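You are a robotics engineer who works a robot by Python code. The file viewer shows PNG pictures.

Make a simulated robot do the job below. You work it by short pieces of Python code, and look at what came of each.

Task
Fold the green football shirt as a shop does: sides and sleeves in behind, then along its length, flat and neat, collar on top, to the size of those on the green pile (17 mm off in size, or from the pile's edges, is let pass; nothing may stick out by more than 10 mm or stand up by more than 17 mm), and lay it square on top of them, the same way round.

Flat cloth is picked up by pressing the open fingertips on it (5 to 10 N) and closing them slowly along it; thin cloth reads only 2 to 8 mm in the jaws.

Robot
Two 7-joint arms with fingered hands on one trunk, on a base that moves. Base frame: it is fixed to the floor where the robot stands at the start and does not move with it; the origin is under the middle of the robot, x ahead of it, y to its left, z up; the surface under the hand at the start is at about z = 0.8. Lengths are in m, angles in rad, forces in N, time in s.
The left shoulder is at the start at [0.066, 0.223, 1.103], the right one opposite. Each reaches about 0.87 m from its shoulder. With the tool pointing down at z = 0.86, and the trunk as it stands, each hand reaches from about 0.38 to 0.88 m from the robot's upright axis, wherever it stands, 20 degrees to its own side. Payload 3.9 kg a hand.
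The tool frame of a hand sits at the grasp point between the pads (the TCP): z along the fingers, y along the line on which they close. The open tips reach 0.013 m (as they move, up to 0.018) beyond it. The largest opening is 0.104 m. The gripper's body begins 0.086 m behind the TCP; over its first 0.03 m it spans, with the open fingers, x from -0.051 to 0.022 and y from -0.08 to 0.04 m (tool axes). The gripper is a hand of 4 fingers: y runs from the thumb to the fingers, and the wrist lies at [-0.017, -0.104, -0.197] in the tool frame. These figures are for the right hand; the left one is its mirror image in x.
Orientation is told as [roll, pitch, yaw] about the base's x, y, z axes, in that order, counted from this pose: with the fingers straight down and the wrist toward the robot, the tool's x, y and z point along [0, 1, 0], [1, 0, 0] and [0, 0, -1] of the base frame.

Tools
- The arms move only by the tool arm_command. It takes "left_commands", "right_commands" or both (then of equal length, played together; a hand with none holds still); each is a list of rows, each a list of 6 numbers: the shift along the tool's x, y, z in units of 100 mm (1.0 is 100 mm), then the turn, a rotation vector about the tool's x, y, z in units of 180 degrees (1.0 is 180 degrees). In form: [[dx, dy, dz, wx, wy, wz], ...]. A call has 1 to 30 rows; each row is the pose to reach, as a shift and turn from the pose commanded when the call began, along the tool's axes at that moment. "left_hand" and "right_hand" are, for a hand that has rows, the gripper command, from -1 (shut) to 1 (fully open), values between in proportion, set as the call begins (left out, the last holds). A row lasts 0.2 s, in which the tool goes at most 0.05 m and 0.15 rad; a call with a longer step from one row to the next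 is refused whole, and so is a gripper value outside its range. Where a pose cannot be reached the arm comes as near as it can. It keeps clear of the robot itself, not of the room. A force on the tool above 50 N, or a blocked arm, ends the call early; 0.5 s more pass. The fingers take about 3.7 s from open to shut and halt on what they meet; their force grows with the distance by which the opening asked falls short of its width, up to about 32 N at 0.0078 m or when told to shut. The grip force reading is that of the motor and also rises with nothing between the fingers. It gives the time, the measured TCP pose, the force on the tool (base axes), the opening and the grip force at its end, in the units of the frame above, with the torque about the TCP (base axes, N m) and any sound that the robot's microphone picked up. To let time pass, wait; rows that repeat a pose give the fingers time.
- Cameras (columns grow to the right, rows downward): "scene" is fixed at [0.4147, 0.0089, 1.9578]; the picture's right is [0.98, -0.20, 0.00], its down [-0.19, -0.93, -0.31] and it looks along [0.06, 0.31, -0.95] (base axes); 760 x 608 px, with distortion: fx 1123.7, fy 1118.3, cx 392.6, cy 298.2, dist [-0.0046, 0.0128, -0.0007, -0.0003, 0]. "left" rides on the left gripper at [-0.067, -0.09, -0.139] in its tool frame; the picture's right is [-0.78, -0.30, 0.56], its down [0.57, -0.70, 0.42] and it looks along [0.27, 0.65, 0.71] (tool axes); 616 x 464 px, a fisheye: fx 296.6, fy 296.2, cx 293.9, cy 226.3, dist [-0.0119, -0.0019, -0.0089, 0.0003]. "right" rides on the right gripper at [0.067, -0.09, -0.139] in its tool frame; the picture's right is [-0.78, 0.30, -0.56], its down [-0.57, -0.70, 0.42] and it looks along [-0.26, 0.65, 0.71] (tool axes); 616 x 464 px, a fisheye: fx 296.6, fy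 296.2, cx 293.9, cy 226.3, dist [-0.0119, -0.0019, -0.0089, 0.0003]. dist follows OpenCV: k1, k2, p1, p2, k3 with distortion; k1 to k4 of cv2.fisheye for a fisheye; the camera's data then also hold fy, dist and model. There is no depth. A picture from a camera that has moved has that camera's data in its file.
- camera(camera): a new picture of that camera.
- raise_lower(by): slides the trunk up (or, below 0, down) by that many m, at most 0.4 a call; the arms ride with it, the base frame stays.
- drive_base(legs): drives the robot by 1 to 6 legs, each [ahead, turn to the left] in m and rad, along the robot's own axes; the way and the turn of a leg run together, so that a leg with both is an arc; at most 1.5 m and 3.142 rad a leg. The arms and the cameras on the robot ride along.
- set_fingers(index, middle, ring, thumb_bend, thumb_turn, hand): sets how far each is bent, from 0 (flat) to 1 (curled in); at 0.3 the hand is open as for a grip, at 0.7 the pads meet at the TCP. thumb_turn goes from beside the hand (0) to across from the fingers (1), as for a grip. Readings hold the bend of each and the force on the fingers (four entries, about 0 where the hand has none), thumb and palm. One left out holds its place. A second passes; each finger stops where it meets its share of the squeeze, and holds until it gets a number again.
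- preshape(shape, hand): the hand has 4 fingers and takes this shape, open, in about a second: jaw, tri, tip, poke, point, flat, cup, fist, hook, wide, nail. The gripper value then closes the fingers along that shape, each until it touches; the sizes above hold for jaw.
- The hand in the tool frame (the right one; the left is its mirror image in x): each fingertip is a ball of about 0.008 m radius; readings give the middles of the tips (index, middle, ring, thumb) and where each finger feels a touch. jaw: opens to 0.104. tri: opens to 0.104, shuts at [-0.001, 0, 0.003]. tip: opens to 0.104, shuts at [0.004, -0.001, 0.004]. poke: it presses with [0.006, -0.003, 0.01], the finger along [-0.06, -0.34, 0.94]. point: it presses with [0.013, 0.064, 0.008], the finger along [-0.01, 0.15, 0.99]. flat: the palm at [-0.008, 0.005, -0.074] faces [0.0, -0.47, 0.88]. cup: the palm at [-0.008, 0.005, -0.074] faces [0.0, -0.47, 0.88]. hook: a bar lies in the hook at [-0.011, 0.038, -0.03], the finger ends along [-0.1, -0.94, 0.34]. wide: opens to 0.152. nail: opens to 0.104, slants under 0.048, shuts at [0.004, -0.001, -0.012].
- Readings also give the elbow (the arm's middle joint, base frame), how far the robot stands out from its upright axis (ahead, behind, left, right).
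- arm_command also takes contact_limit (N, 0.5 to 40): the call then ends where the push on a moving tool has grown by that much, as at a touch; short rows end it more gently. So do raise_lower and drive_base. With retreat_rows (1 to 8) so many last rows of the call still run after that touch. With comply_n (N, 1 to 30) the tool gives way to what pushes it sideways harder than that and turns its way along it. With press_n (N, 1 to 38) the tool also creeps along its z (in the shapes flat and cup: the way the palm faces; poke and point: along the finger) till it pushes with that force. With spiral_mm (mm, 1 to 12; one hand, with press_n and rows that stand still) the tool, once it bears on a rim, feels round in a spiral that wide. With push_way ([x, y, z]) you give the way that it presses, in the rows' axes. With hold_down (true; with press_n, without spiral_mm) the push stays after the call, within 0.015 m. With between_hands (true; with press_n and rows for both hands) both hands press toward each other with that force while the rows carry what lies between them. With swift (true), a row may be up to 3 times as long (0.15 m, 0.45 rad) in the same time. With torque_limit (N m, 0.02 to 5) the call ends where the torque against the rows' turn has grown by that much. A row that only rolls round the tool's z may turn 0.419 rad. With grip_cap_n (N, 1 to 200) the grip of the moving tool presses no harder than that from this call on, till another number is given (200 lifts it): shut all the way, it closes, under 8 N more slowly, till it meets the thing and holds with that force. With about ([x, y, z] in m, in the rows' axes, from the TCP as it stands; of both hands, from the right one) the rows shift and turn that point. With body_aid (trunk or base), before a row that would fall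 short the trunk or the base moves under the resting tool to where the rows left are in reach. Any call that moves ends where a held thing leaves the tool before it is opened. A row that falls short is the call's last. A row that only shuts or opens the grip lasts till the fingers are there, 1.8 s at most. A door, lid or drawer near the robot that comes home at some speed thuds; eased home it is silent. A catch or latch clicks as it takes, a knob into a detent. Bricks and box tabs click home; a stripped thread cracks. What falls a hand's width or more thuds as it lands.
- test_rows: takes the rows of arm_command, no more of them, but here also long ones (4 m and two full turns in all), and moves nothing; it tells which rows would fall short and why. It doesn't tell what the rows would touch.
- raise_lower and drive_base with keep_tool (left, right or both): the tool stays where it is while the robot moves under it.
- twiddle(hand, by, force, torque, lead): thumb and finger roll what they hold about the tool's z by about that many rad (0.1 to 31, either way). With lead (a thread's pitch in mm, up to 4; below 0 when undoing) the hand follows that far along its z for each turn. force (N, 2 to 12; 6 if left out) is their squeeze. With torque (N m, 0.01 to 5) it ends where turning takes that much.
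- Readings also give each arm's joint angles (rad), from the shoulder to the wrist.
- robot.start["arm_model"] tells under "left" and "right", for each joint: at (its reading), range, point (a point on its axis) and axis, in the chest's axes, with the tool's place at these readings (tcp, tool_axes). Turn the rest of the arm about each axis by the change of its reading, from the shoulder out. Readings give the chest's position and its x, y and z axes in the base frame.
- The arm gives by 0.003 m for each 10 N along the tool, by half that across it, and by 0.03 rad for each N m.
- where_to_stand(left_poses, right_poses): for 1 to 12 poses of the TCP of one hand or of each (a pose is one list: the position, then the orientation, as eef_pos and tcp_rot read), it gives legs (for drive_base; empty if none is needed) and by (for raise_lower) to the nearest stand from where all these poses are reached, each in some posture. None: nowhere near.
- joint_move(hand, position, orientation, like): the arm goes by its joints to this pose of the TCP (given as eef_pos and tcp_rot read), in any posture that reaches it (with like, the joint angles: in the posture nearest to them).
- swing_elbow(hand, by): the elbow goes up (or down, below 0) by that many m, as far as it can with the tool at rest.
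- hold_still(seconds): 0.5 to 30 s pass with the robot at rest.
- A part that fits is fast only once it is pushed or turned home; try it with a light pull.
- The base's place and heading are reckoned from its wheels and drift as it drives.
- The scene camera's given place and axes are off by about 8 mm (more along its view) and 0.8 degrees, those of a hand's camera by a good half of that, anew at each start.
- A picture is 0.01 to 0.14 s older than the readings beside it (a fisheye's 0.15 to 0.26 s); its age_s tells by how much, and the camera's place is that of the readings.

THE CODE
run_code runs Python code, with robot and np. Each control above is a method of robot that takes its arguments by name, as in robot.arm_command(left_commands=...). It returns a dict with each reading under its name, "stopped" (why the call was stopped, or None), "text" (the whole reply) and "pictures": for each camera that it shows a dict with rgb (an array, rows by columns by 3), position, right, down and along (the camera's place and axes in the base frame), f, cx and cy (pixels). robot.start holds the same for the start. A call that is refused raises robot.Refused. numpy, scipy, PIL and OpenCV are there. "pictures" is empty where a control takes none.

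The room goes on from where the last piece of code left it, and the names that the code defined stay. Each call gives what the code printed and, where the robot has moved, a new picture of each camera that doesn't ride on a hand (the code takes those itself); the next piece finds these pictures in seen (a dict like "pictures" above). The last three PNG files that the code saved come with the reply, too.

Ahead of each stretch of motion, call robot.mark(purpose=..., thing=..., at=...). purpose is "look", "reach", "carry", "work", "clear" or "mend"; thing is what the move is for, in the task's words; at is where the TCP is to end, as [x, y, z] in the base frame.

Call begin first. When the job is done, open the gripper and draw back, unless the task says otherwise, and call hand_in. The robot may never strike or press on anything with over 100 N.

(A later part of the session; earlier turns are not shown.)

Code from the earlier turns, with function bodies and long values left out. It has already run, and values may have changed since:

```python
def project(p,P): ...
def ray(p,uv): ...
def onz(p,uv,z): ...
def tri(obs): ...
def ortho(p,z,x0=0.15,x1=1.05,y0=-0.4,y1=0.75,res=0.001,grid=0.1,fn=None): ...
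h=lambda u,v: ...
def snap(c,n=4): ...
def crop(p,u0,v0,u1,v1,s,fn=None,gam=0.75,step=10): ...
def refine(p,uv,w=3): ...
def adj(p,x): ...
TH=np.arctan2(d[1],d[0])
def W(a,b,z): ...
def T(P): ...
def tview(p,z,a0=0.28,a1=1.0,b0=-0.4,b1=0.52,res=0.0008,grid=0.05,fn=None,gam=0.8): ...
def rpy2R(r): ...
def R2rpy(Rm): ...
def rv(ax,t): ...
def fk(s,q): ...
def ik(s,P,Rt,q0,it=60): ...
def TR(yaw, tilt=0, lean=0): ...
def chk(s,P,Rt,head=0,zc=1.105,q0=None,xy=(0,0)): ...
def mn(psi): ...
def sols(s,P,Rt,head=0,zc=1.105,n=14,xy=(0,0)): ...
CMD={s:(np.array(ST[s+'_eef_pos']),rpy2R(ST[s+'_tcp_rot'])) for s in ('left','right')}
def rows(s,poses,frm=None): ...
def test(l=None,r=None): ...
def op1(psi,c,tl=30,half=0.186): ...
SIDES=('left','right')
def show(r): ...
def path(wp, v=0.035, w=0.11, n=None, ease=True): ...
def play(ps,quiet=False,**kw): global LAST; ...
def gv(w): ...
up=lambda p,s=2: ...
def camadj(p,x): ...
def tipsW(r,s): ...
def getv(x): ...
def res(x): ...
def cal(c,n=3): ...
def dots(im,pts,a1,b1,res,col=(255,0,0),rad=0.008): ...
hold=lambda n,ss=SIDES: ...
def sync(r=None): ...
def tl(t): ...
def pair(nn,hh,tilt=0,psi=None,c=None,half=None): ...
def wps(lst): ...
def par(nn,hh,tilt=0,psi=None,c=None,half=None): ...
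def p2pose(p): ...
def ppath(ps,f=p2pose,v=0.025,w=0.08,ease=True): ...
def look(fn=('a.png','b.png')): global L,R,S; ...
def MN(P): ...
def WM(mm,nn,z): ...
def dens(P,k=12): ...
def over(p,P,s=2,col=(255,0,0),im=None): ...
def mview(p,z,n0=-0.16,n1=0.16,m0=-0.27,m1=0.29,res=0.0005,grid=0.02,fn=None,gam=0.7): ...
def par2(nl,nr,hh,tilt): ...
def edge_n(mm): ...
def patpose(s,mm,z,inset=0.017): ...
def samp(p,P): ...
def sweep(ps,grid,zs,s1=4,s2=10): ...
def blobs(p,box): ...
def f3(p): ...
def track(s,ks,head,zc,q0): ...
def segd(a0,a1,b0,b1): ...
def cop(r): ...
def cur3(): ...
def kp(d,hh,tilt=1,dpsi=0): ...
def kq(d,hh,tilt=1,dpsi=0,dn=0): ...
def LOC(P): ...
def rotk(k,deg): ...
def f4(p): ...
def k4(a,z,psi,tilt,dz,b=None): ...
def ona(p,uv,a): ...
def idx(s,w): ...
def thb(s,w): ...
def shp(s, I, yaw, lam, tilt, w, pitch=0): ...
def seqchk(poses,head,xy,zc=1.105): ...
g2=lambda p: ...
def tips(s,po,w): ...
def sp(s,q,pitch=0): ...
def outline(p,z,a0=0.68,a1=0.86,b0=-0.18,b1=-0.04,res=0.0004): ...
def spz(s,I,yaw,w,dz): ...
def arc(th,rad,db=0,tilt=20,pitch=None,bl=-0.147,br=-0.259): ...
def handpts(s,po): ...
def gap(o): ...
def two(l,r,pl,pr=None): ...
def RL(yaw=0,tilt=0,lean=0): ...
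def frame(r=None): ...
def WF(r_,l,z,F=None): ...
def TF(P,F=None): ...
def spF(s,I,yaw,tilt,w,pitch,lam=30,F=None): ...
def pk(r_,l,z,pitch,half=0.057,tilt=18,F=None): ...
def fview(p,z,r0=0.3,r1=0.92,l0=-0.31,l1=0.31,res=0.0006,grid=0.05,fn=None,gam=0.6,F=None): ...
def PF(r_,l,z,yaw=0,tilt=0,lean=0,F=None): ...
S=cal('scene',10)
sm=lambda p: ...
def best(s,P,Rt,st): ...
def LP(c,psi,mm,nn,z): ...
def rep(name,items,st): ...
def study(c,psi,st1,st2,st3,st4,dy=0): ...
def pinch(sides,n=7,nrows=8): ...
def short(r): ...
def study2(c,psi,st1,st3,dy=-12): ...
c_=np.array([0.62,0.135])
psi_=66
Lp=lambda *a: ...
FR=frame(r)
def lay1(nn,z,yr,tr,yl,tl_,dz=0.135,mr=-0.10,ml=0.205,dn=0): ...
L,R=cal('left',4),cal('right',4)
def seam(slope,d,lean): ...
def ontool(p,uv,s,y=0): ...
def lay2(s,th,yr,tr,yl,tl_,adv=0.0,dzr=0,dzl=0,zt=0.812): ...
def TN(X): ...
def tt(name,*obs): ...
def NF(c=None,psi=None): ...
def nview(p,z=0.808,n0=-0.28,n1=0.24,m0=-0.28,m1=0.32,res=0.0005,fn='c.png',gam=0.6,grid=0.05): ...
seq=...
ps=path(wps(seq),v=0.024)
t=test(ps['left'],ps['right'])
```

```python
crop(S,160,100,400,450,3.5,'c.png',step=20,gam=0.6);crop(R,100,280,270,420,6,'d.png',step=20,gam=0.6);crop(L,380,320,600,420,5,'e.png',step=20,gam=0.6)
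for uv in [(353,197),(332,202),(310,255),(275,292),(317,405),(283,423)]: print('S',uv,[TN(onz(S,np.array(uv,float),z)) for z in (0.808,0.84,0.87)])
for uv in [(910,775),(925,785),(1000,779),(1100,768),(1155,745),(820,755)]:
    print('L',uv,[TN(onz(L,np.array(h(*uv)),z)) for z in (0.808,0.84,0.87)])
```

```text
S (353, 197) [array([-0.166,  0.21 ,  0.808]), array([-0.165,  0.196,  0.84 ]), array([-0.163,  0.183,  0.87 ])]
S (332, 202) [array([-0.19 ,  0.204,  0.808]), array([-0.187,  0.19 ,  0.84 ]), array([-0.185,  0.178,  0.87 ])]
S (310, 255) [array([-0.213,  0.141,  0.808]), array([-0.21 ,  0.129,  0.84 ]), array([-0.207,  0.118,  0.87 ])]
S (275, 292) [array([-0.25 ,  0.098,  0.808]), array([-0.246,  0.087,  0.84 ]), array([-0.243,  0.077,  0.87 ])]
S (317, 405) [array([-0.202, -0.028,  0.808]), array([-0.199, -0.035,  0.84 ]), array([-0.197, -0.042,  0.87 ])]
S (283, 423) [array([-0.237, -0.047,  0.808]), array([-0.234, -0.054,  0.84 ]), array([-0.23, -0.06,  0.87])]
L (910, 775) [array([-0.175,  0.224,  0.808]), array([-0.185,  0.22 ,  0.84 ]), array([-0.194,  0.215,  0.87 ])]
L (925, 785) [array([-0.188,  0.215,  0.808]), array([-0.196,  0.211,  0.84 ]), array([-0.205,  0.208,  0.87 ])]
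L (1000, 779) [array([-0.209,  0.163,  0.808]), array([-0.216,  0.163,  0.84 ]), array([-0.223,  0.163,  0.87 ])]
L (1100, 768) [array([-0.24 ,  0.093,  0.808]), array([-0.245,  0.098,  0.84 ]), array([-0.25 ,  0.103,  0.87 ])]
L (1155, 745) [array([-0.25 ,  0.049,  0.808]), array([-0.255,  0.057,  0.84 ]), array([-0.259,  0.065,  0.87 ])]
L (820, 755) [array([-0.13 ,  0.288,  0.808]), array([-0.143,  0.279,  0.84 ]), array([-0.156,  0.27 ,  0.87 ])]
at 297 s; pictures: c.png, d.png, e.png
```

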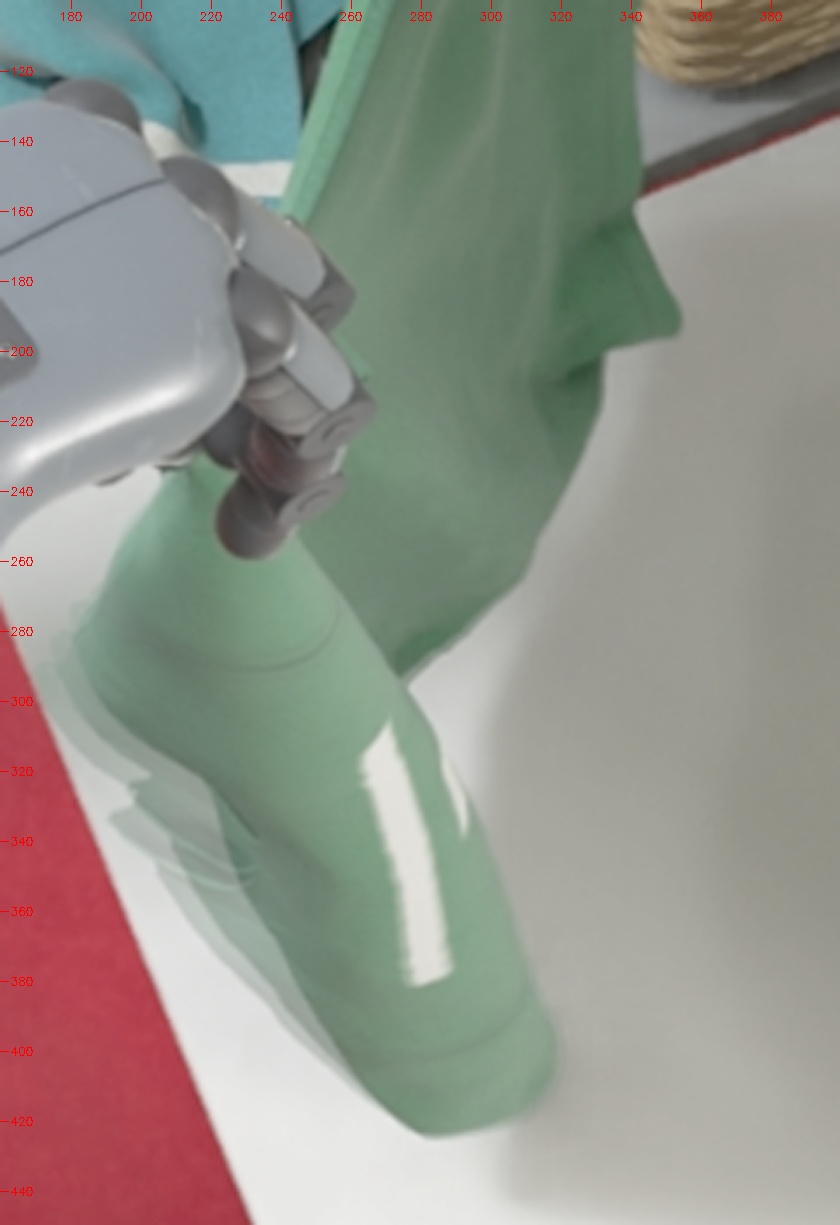

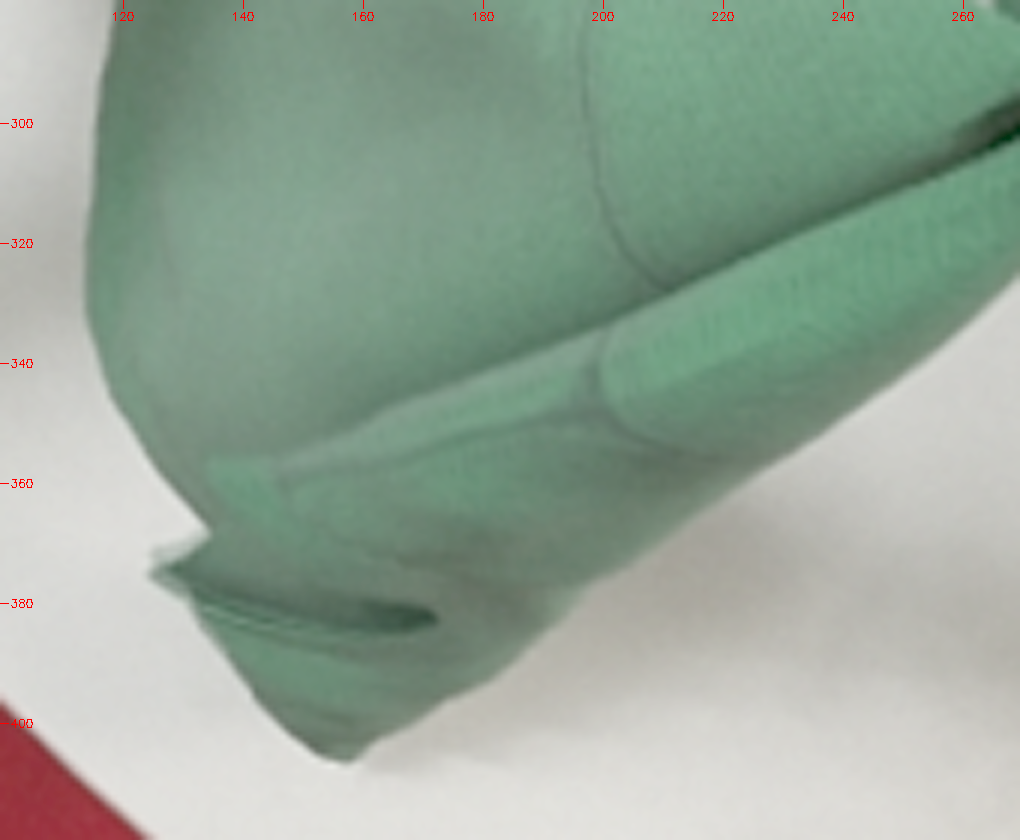

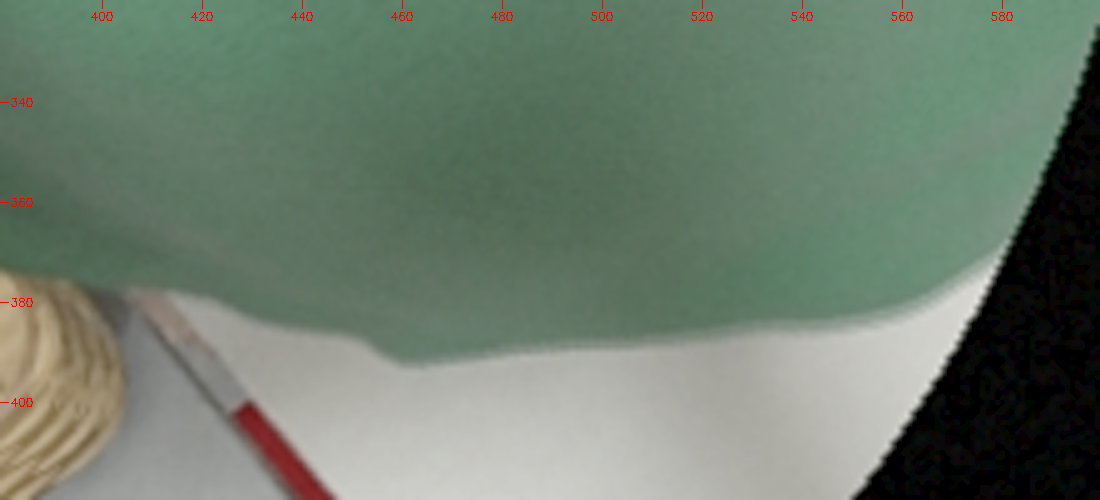

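```python
import time
time.sleep(1.0)
look()
crop(S,160,100,400,450,3.5,'c.png',step=20,gam=0.6);crop(R,100,280,270,420,6,'d.png',step=20,gam=0.6);crop(L,380,320,600,420,5,'e.png',step=20,gam=0.6)
```

```text
at 297 s; pictures: c.png, d.png, e.png
```

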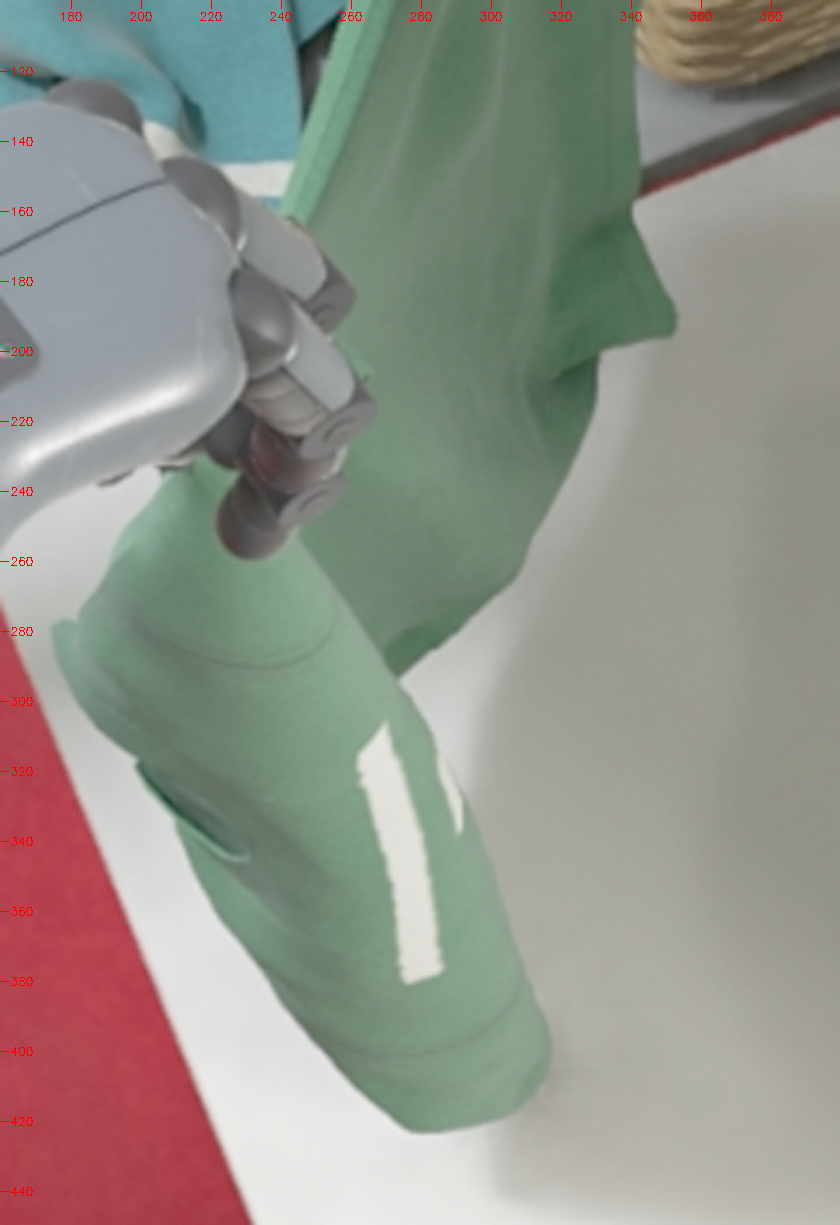

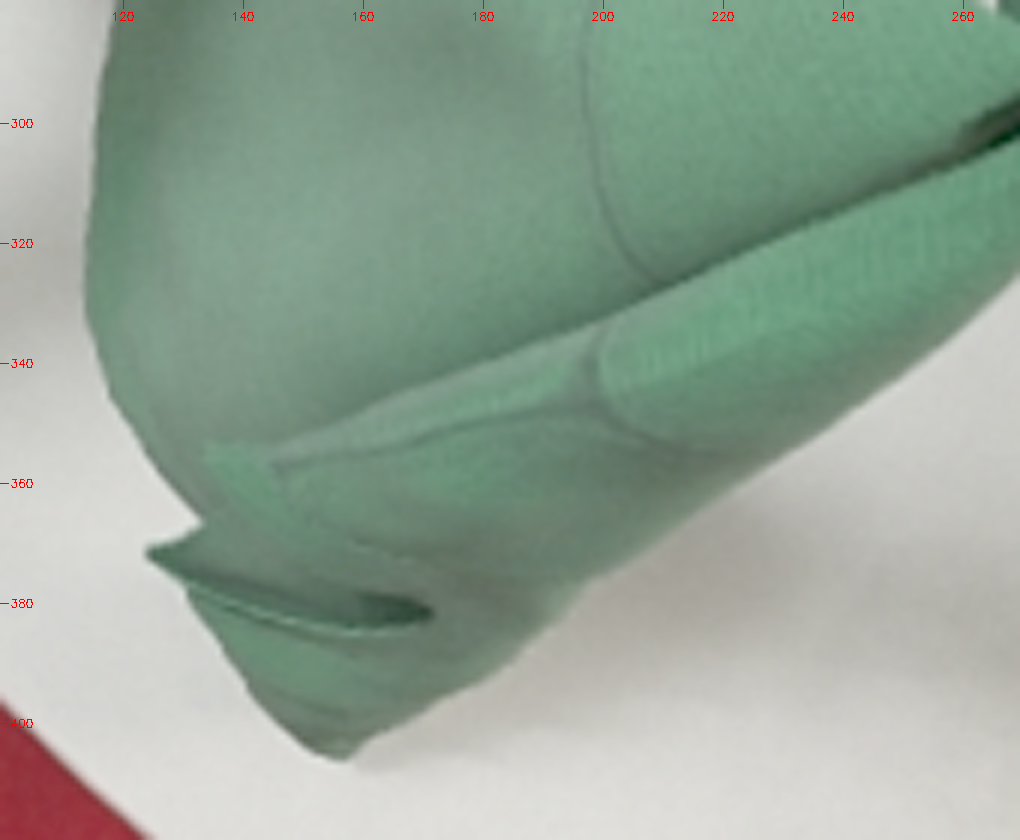

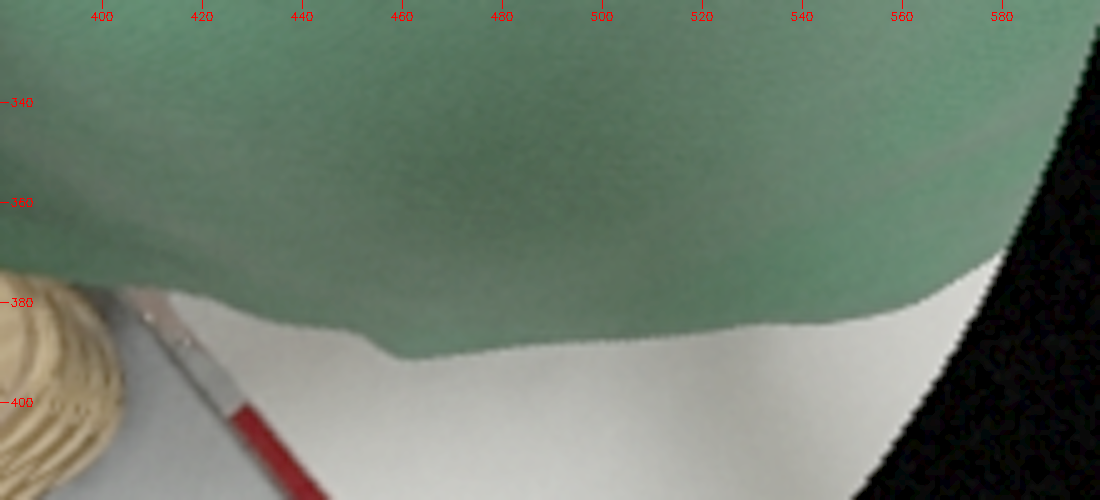

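```python
for a in (0.27,0.29):
  for yr,tr in ((15,0),(30,0),(0,0),(15,-10),(45,0)):
    out=[]
    for zr,zl,br in ((1.28,1.14,0.11),(1.11,1.06,0.075)):
        t=test([(W(a,0.37,zl),TR(-5,8))],[(W(a,br,zr),TR(yr,tr))])
        out.append('ok' if t.startswith('every') else t[:150])
    print(a,yr,tr,out)
```

```text
0.27 15 0 ['left hand would fall short: row 1 (row 1: joint 1, 4 at its end (1 is at the shoulder); short by 0.059 m and 0.07 rad; another posture of the arm reac', 'left hand would fall short: row 1 (row 1: joint 2, 4 at its end (1 is at the shoulder); short by 0.076 m and 0.087 rad; another posture of the arm rea']
0.27 30 0 ['left hand would fall short: row 1 (row 1: joint 1, 4 at its end (1 is at the shoulder); short by 0.059 m and 0.07 rad; another posture of the arm reac', 'left hand would fall short: row 1 (row 1: joint 2, 4 at its end (1 is at the shoulder); short by 0.076 m and 0.087 rad; another posture of the arm rea']
0.27 0 0 ['left hand would fall short: row 1 (row 1: joint 1, 4 at its end (1 is at the shoulder); short by 0.059 m and 0.07 rad; another posture of the arm reac', 'left hand would fall short: row 1 (row 1: joint 2, 4 at its end (1 is at the shoulder); short by 0.076 m and 0.087 rad; another posture of the arm rea']
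0.27 15 -10 ['left hand would fall short: row 1 (row 1: joint 1, 4 at its end (1 is at the shoulder); short by 0.059 m and 0.07 rad; another posture of the arm reac', 'left hand would fall short: row 1 (row 1: joint 2, 4 at its end (1 is at the shoulder); short by 0.076 m and 0.087 rad; another posture of the arm rea']
0.27 45 0 ['left hand would fall short: row 1 (row 1: joint 1, 4 at its end (1 is at the shoulder); short by 0.059 m and 0.07 rad; another posture of the arm reac', 'left hand would fall short: row 1 (row 1: joint 2, 4 at its end (1 is at the shoulder); short by 0.076 m and 0.087 rad; another posture of the arm rea']
0.29 15 0 ['left hand would fall short: row 1 (row 1: joint 1, 4 at its end (1 is at the shoulder); short by 0.042 m and 0.052 rad; another posture of the arm rea', 'left hand would fall short: row 1 (row 1: joint 2, 4 at its end (1 is at the shoulder); short by 0.059 m and 0.07 rad; another posture of the arm reac']
0.29 30 0 ['left hand would fall short: row 1 (row 1: joint 1, 4 at its end (1 is at the shoulder); short by 0.042 m and 0.052 rad; another posture of the arm rea', 'left hand would fall short: row 1 (row 1: joint 2, 4 at its end (1 is at the shoulder); short by 0.059 m and 0.07 rad; another posture of the arm reac']
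0.29 0 0 ['left hand would fall short: row 1 (row 1: joint 1, 4 at its end (1 is at the shoulder); short by 0.042 m and 0.052 rad; another posture of the arm rea', 'left hand would fall short: row 1 (row 1: joint 2, 4 at its end (1 is at the shoulder); short by 0.059 m and 0.07 rad; another posture of the arm reac']
0.29 15 -10 ['left hand would fall short: row 1 (row 1: joint 1, 4 at its end (1 is at the shoulder); short by 0.042 m and 0.052 rad; another posture of the arm rea', 'left hand would fall short: row 1 (row 1: joint 2, 4 at its end (1 is at the shoulder); short by 0.059 m and 0.07 rad; another posture of the arm reac']
0.29 45 0 ['left hand would fall short: row 1 (row 1: joint 1, 4 at its end (1 is at the shoulder); short by 0.042 m and 0.052 rad; another posture of the arm rea', 'left hand would fall short: row 1 (row 1: joint 2, 4 at its end (1 is at the shoulder); short by 0.059 m and 0.07 rad; another posture of the arm reac']
at 297 s; pictures: scene
```

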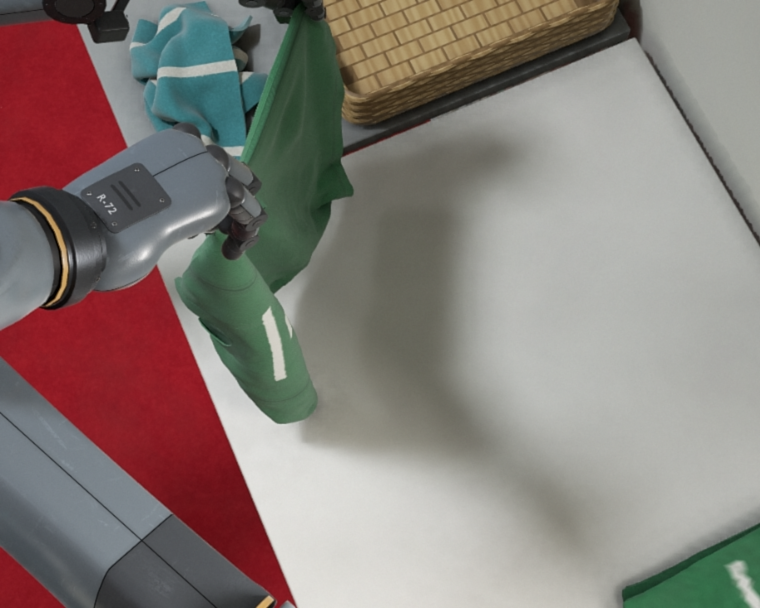

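```python
off=0.11*np.array([np.cos(FR[2]),np.sin(FR[2]),0])
def comb(o):
    return [{'right':(W(0.262,0.125,1.285)+o,TR(18,8)),'left':(W(0.33,0.385,1.145)+o,TR(-12,14))},
            {'right':(W(0.255,0.095,1.265)+o,TR(18,5)),'left':(W(0.268,0.362,1.125)+o,TR(-10,8))},
            {'right':(W(0.262,0.085,1.19)+o,TR(18,5)),'left':(W(0.272,0.355,1.055)+o,TR(-10,8))},
            {'right':(W(0.285,0.045,1.095)+o,TR(18,6)),'left':(W(0.315,0.342,1.045)+o,TR(-10,10))}]
seq=comb(off)
print([np.linalg.norm(p['right'][0]-p['left'][0]).round(3) for p in seq])
ps=path(wps(seq),v=0.028)
t=test(ps['left'],ps['right']);print(len(ps['left']),t[:600])
```

```text
[np.float64(0.303), np.float64(0.302), np.float64(0.302), np.float64(0.303)]
17 every row is in reach
left fingertips at the last pose, as now bent (base frame): [[0.342, 0.435, 1.041], [0.335, 0.453, 1.041], [0.335, 0.471, 1.044], [0.329, 0.441, 1.041]]
right fingertips at the last pose, as now bent (base frame): [[0.375, 0.157, 1.09], [0.385, 0.142, 1.09], [0.387, 0.122, 1.096], [0.372, 0.145, 1.095]]
at 297 s; pictures: scene
```

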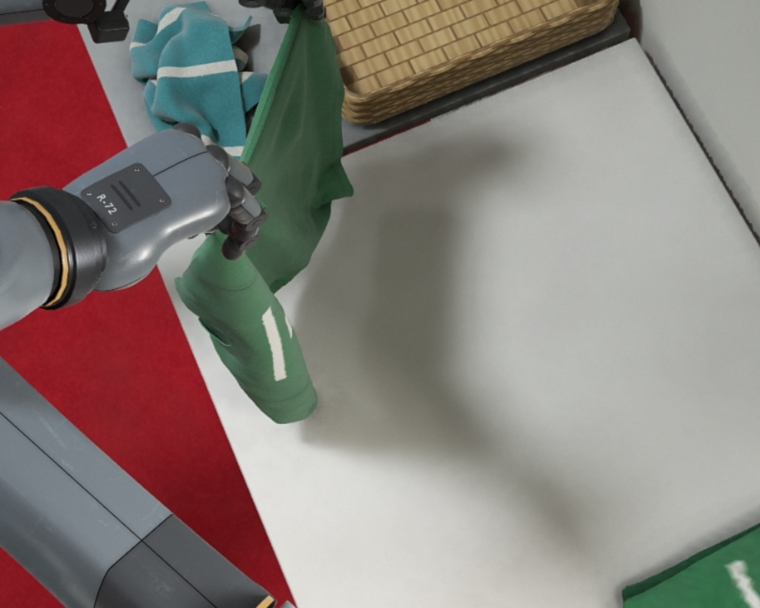

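```python
robot.mark(purpose='mend',thing='green football shirt',at=list(W(0.262,0.085,1.19)))
r=robot.drive_base(legs=[[-0.11,0]]); LAST=r; FR=frame(r); sync(); print(r['stopped'],FR); show(r)
if not r['stopped']:
    seq=comb(0*off)[:3]
    ps=path(wps(seq),v=0.024)
    t=test(ps['left'],ps['right']);print(len(ps['left']),t[:200])
    if t.startswith('every'):
        r=play(ps); short(r); time.sleep(1.0)
        look()
```

```text
None (-0.1315, -0.0741, 0.364)
t 298.7 stopped None
left [0.4365 0.4228 1.1417] rot [  0.1 -19.9  -3.3] F [0.3, -0.4, -0.2] w 0.0 g 31.9 ff [0.0, 0.0, 0.0, 0.1, 0.0, 0.0]
right [0.2871 0.2081 1.2899] rot [ -0.1 -12.   27.6] F [0.3, 0.8, -1.1] w 0.0 g 31.9 ff [0.0, 0.0, 0.0, 0.0, 0.0, 0.0]
14 every row is in reach
left fingertips at the last pose, as now bent (base frame): [[0.195, 0.398, 1.051], [0.188, 0.416, 1.051], [0.187, 0.434, 1.055], [0.181, 0.404, 1.051]]
right fingertips at the l
t 302.1 stopped None
left [0.2715 0.3543 1.0561] rot [ 0.1 -8.2  2.3] F [0.3, -0.2, 0.2] w 0.0 g 32.2 ff [0.0, 0.1, 0.0, 0.1, 0.0, 0.1]
right [0.2608 0.085  1.1898] rot [ 0.  -5.2 30.5] F [0.1, 0.1, -0.4] w 0.0 g 32.4 ff [0.0, 0.1, 0.0, 0.0, 0.0, 0.1]
[] None
at 304 s; pictures: scene, a.png, b.png
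```

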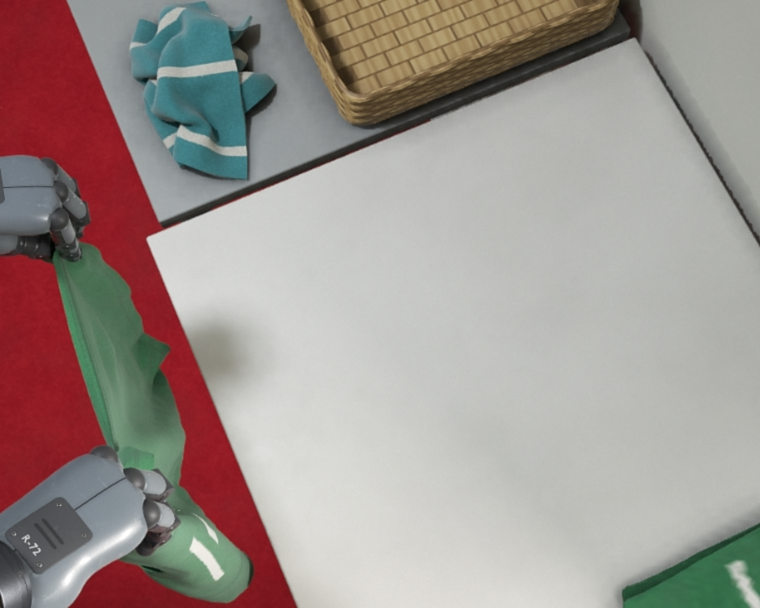

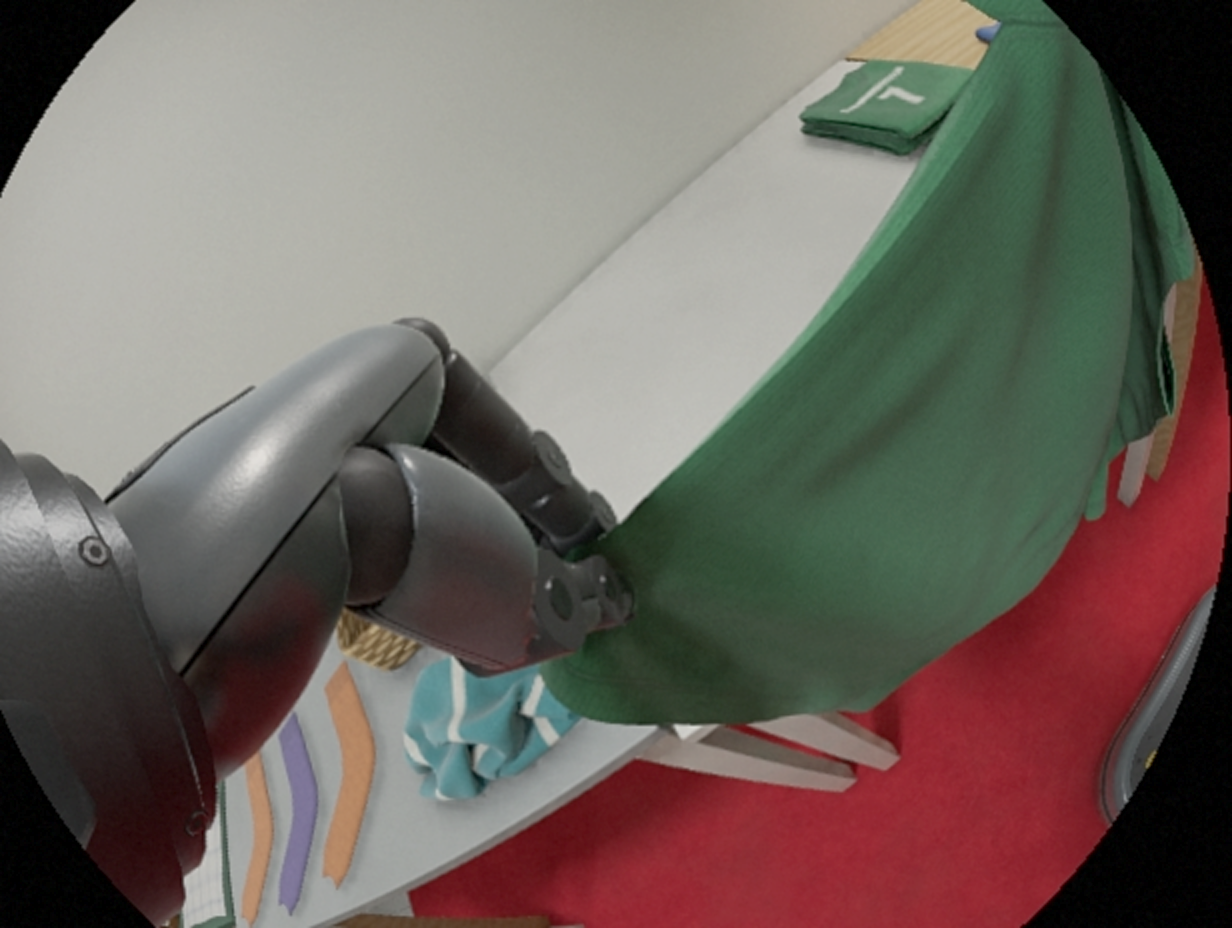

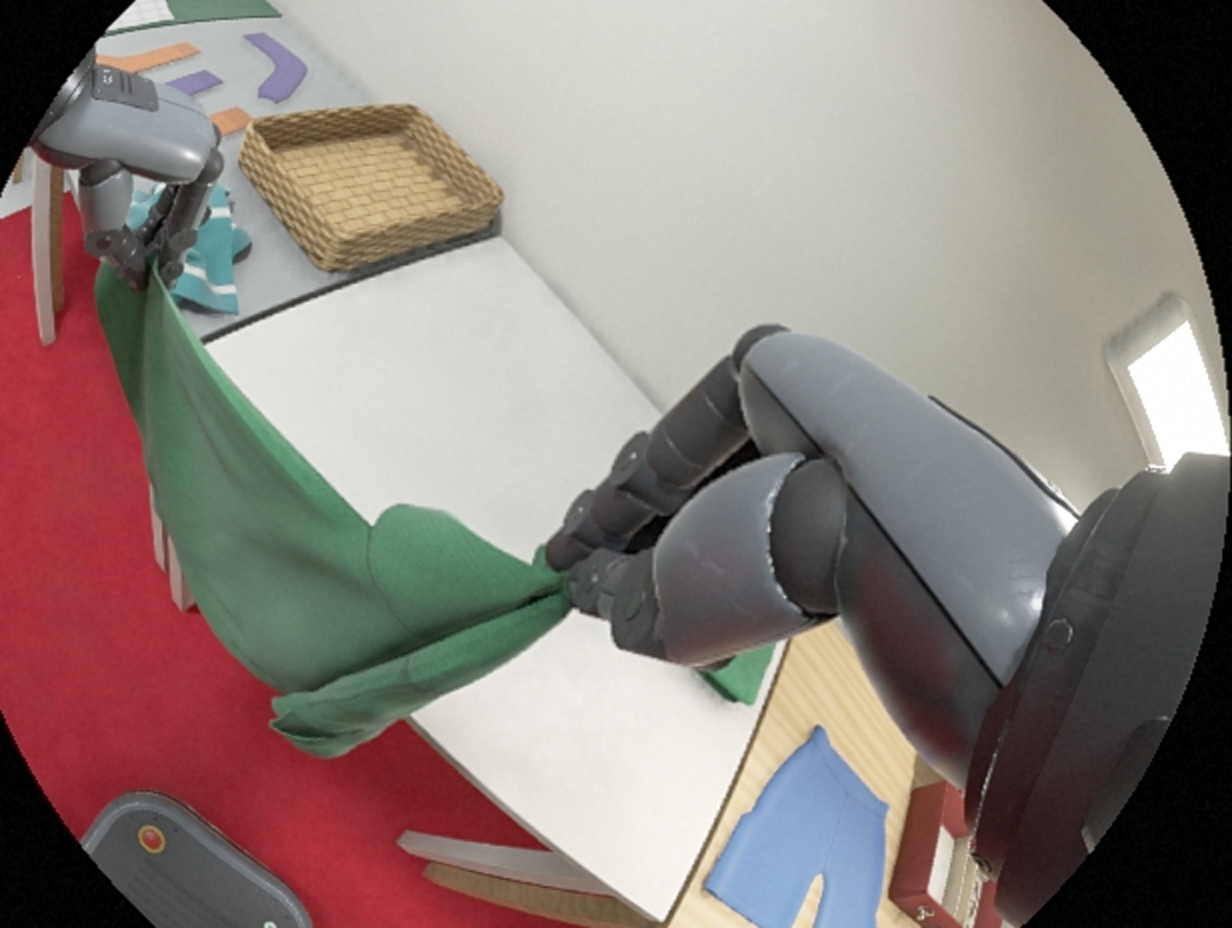

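```python
seq=[{'right':(W(0.28,0.075,1.165),TR(18,6)),'left':(W(0.33,0.352,1.055),TR(-10,10))},
     {'right':(W(0.305,0.035,1.08),TR(18,7)),'left':(W(0.35,0.335,1.058),TR(-10,12))}]
print([np.linalg.norm(p['right'][0]-p['left'][0]).round(3) for p in seq])
ps=path(wps(seq),v=0.018)
t=test(ps['left'],ps['right']);print(len(ps['left']),t[:200])
if t.startswith('every'):
    robot.mark(purpose='carry',thing='green football shirt',at=list(seq[-1]['right'][0]))
    r=play(ps); short(r); time.sleep(1.2)
    look()
```

```text
[np.float64(0.302), np.float64(0.304)]
11 every row is in reach
left fingertips at the last pose, as now bent (base frame): [[0.275, 0.396, 1.055], [0.268, 0.413, 1.055], [0.268, 0.431, 1.058], [0.262, 0.401, 1.054]]
right fingertips at the l
t 306.5 stopped None
left [0.3489 0.3342 1.0585] rot [  0.1 -12.1   2.8] F [0.4, -0.4, -0.2] w 0.0 g 31.9 ff [0.1, 0.0, 0.0, 0.0, 0.0, 0.0]
right [0.3043 0.035  1.0806] rot [-0.2 -7.2 30.6] F [0.2, 0.3, -0.3] w 0.0 g 31.5 ff [0.1, 0.1, 0.1, 0.0, 0.0, 0.0]
[] None
at 308 s; pictures: scene, a.png, b.png
```

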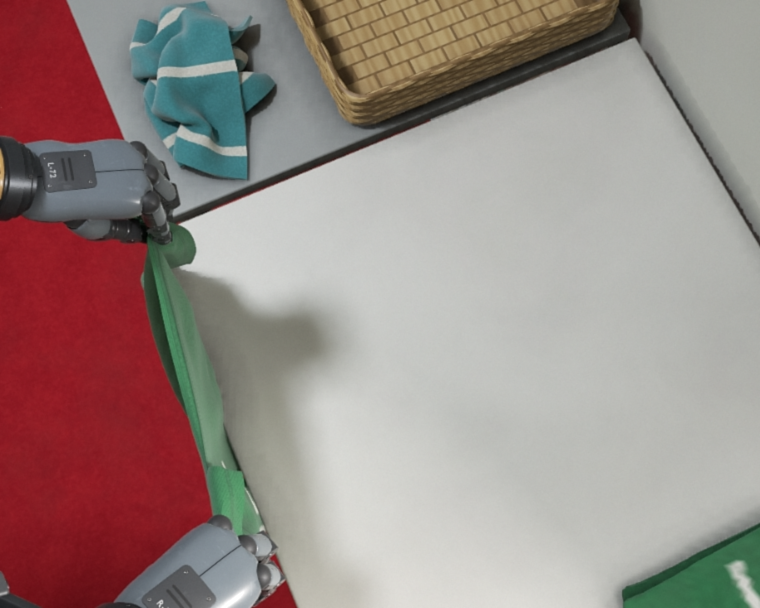

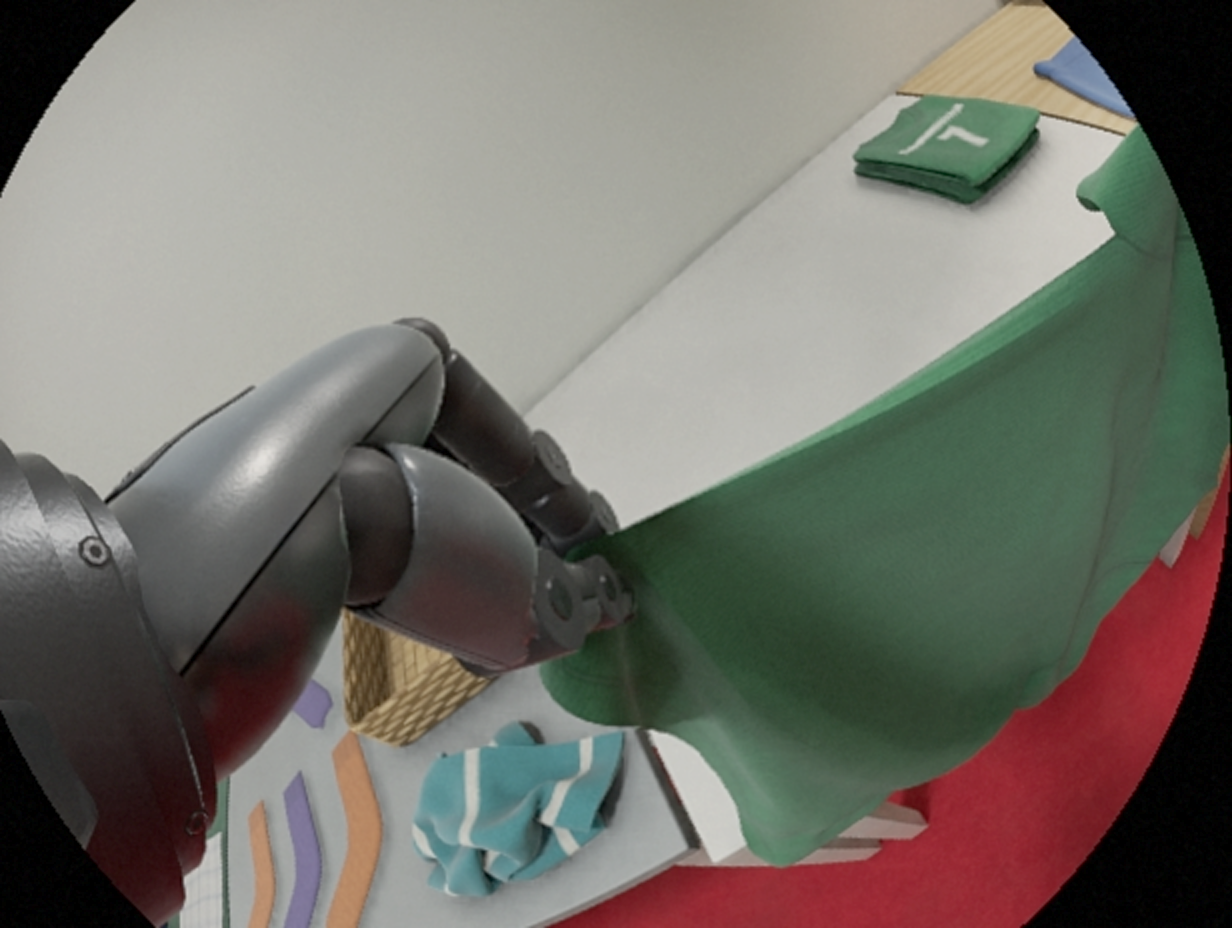

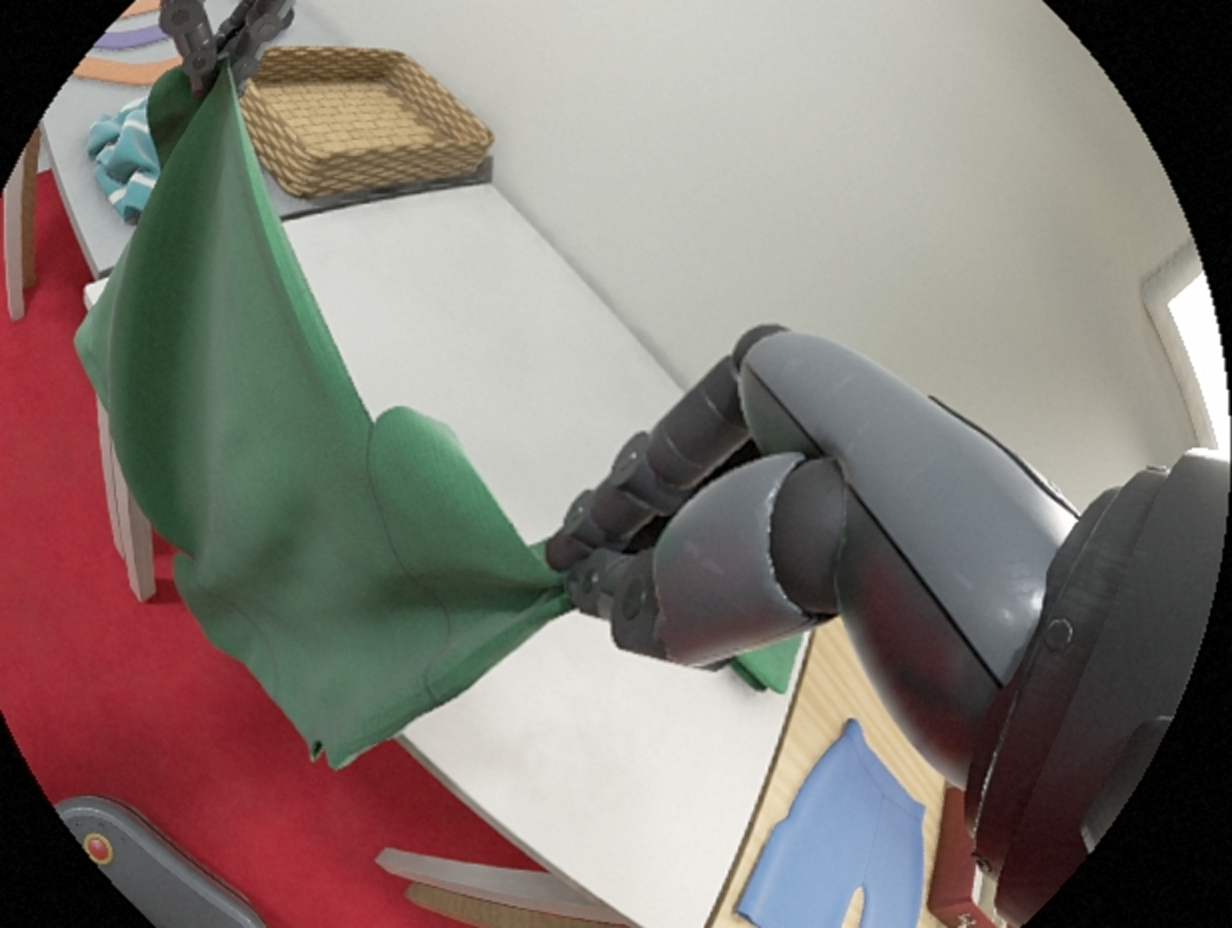

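```python
seq=[{'right':(W(0.365,0.025,1.06),TR(14,10)),'left':(W(0.42,0.322,1.01),TR(-12,16))},
     {'right':(W(0.44,0.015,1.04),TR(8,14)),'left':(W(0.51,0.303,0.965),TR(-16,22))}]
print([np.linalg.norm(p['right'][0]-p['left'][0]).round(3) for p in seq])
ps=path(wps(seq),v=0.02)
t=test(ps['left'],ps['right']);print(len(ps['left']),t[:200])
if t.startswith('every'):
    robot.mark(purpose='carry',thing='green football shirt',at=list(seq[-1]['right'][0]))
    r=play(ps); short(r)
    look()
```

```text
[np.float64(0.306), np.float64(0.306)]
12 every row is in reach
left fingertips at the last pose, as now bent (base frame): [[0.438, 0.399, 0.963], [0.433, 0.417, 0.962], [0.434, 0.435, 0.965], [0.426, 0.406, 0.96]]
right fingertips at the la
t 310.9 stopped None
left [0.5096 0.3023 0.9654] rot [ -0.2 -22.   -3.3] F [0.1, -0.7, 0.1] w 0.0 g 31.8 ff [0.1, 0.1, 0.0, 0.1, 0.1, 0.0]
right [0.4393 0.0147 1.04  ] rot [  0.  -14.1  20.6] F [-0.1, 0.2, -0.4] w 0.0 g 31.6 ff [0.0, 0.0, 0.0, 0.0, 0.1, 0.0]
[] None
at 311 s; pictures: scene, a.png, b.png
```

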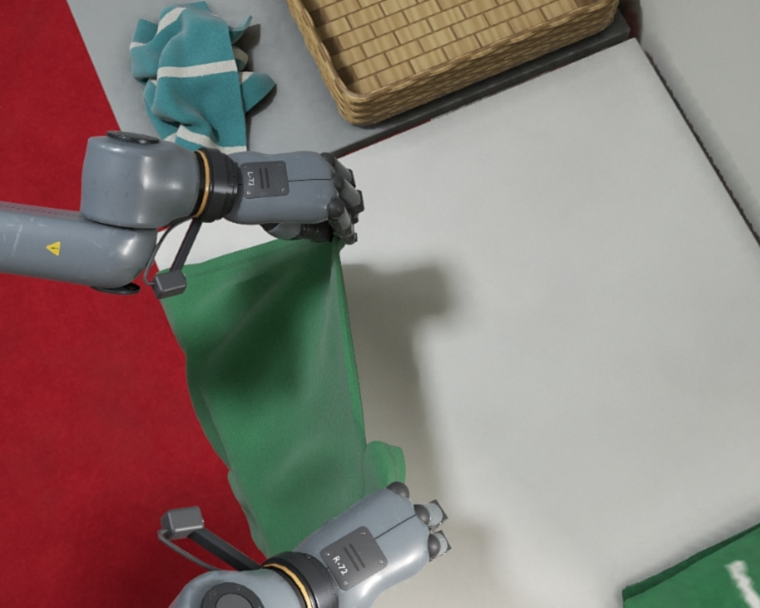

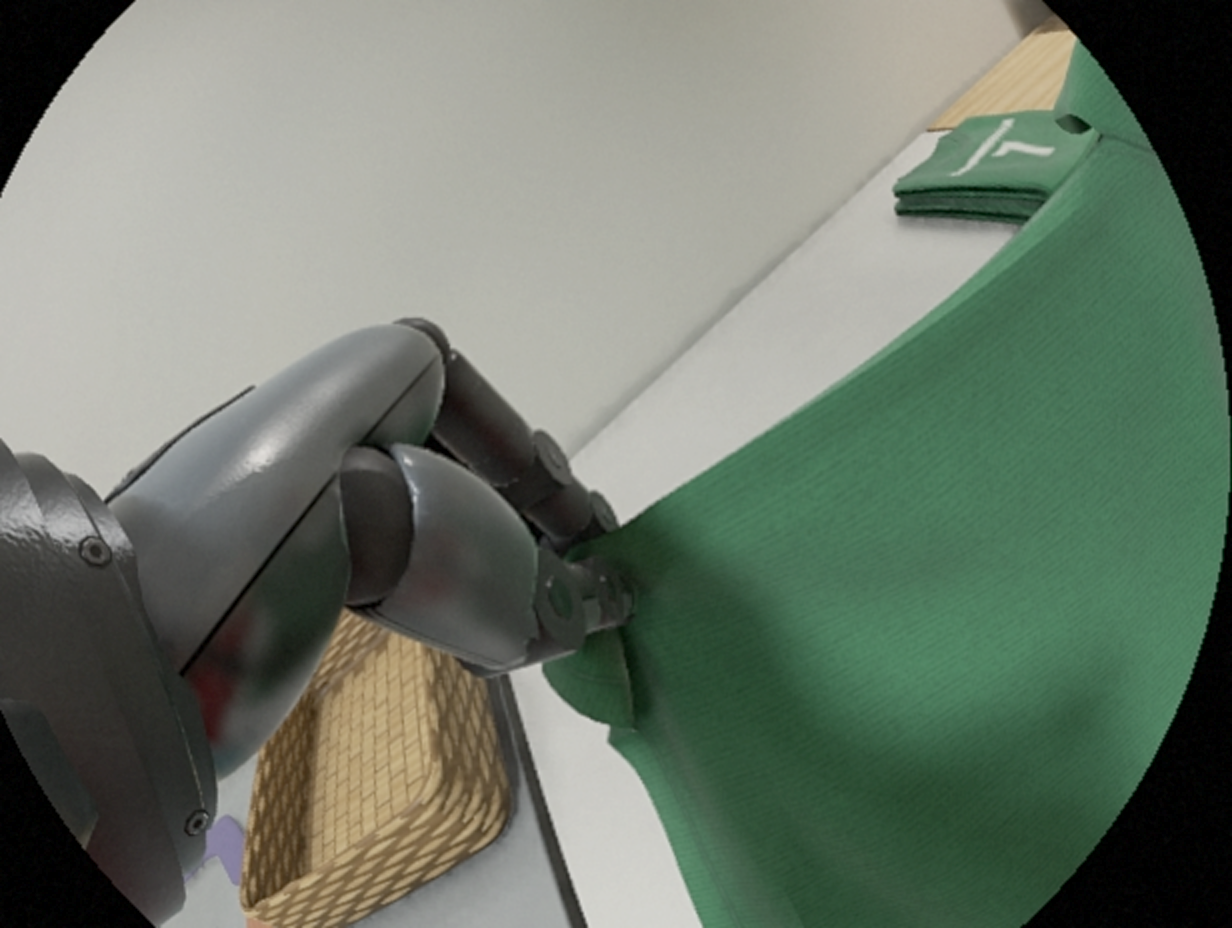

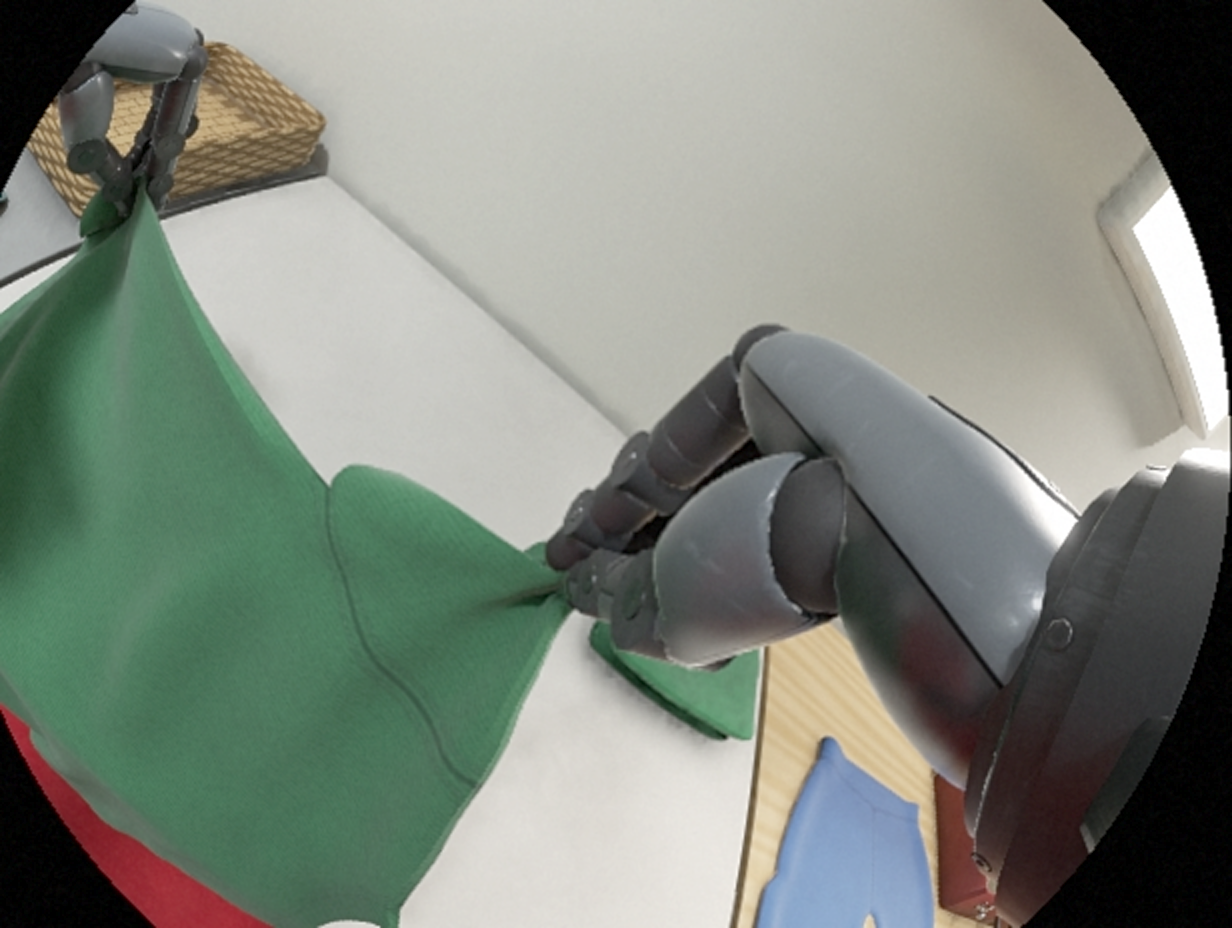

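```python
show(LAST); print(FR, [T(CMD[s][0]).round(3) for s in SIDES])
if abs(T(CMD['left'][0])[0]-0.51)<0.01 and FR[0]<-0.12:
    robot.mark(purpose='carry',thing='green football shirt',at=list(W(0.555,0.03,1.04)))
    r=robot.drive_base(legs=[[0.115,0]]); LAST=r; FR=frame(r); sync(); print(r['stopped'],FR); show(r)
look()
```

```text
t 310.9 stopped None
left [0.5096 0.3023 0.9654] rot [ -0.2 -22.   -3.3] F [0.1, -0.7, 0.1] w 0.0 g 31.8 ff [0.1, 0.1, 0.0, 0.1, 0.1, 0.0]
right [0.4393 0.0147 1.04  ] rot [  0.  -14.1  20.6] F [-0.1, 0.2, -0.4] w 0.0 g 31.6 ff [0.0, 0.0, 0.0, 0.0, 0.1, 0.0]
(-0.1315, -0.0741, 0.364) [array([0.51 , 0.303, 0.965]), array([0.44 , 0.015, 1.04 ])]
None (-0.0246, -0.0357, 0.358)
t 312.6 stopped None
left [0.6187 0.3191 0.9682] rot [ -0.1 -22.2  -3.2] F [0.2, -0.8, 0.7] w 0.0 g 32.1 ff [0.0, 0.0, 0.0, 0.1, 0.0, 0.0]
right [0.5483 0.0308 1.0424] rot [  0.  -14.3  20.6] F [-0.5, 0.3, 0.1] w 0.0 g 32.0 ff [0.0, 0.0, 0.0, 0.0, 0.0, 0.0]
at 314 s; pictures: scene, a.png, b.png
```

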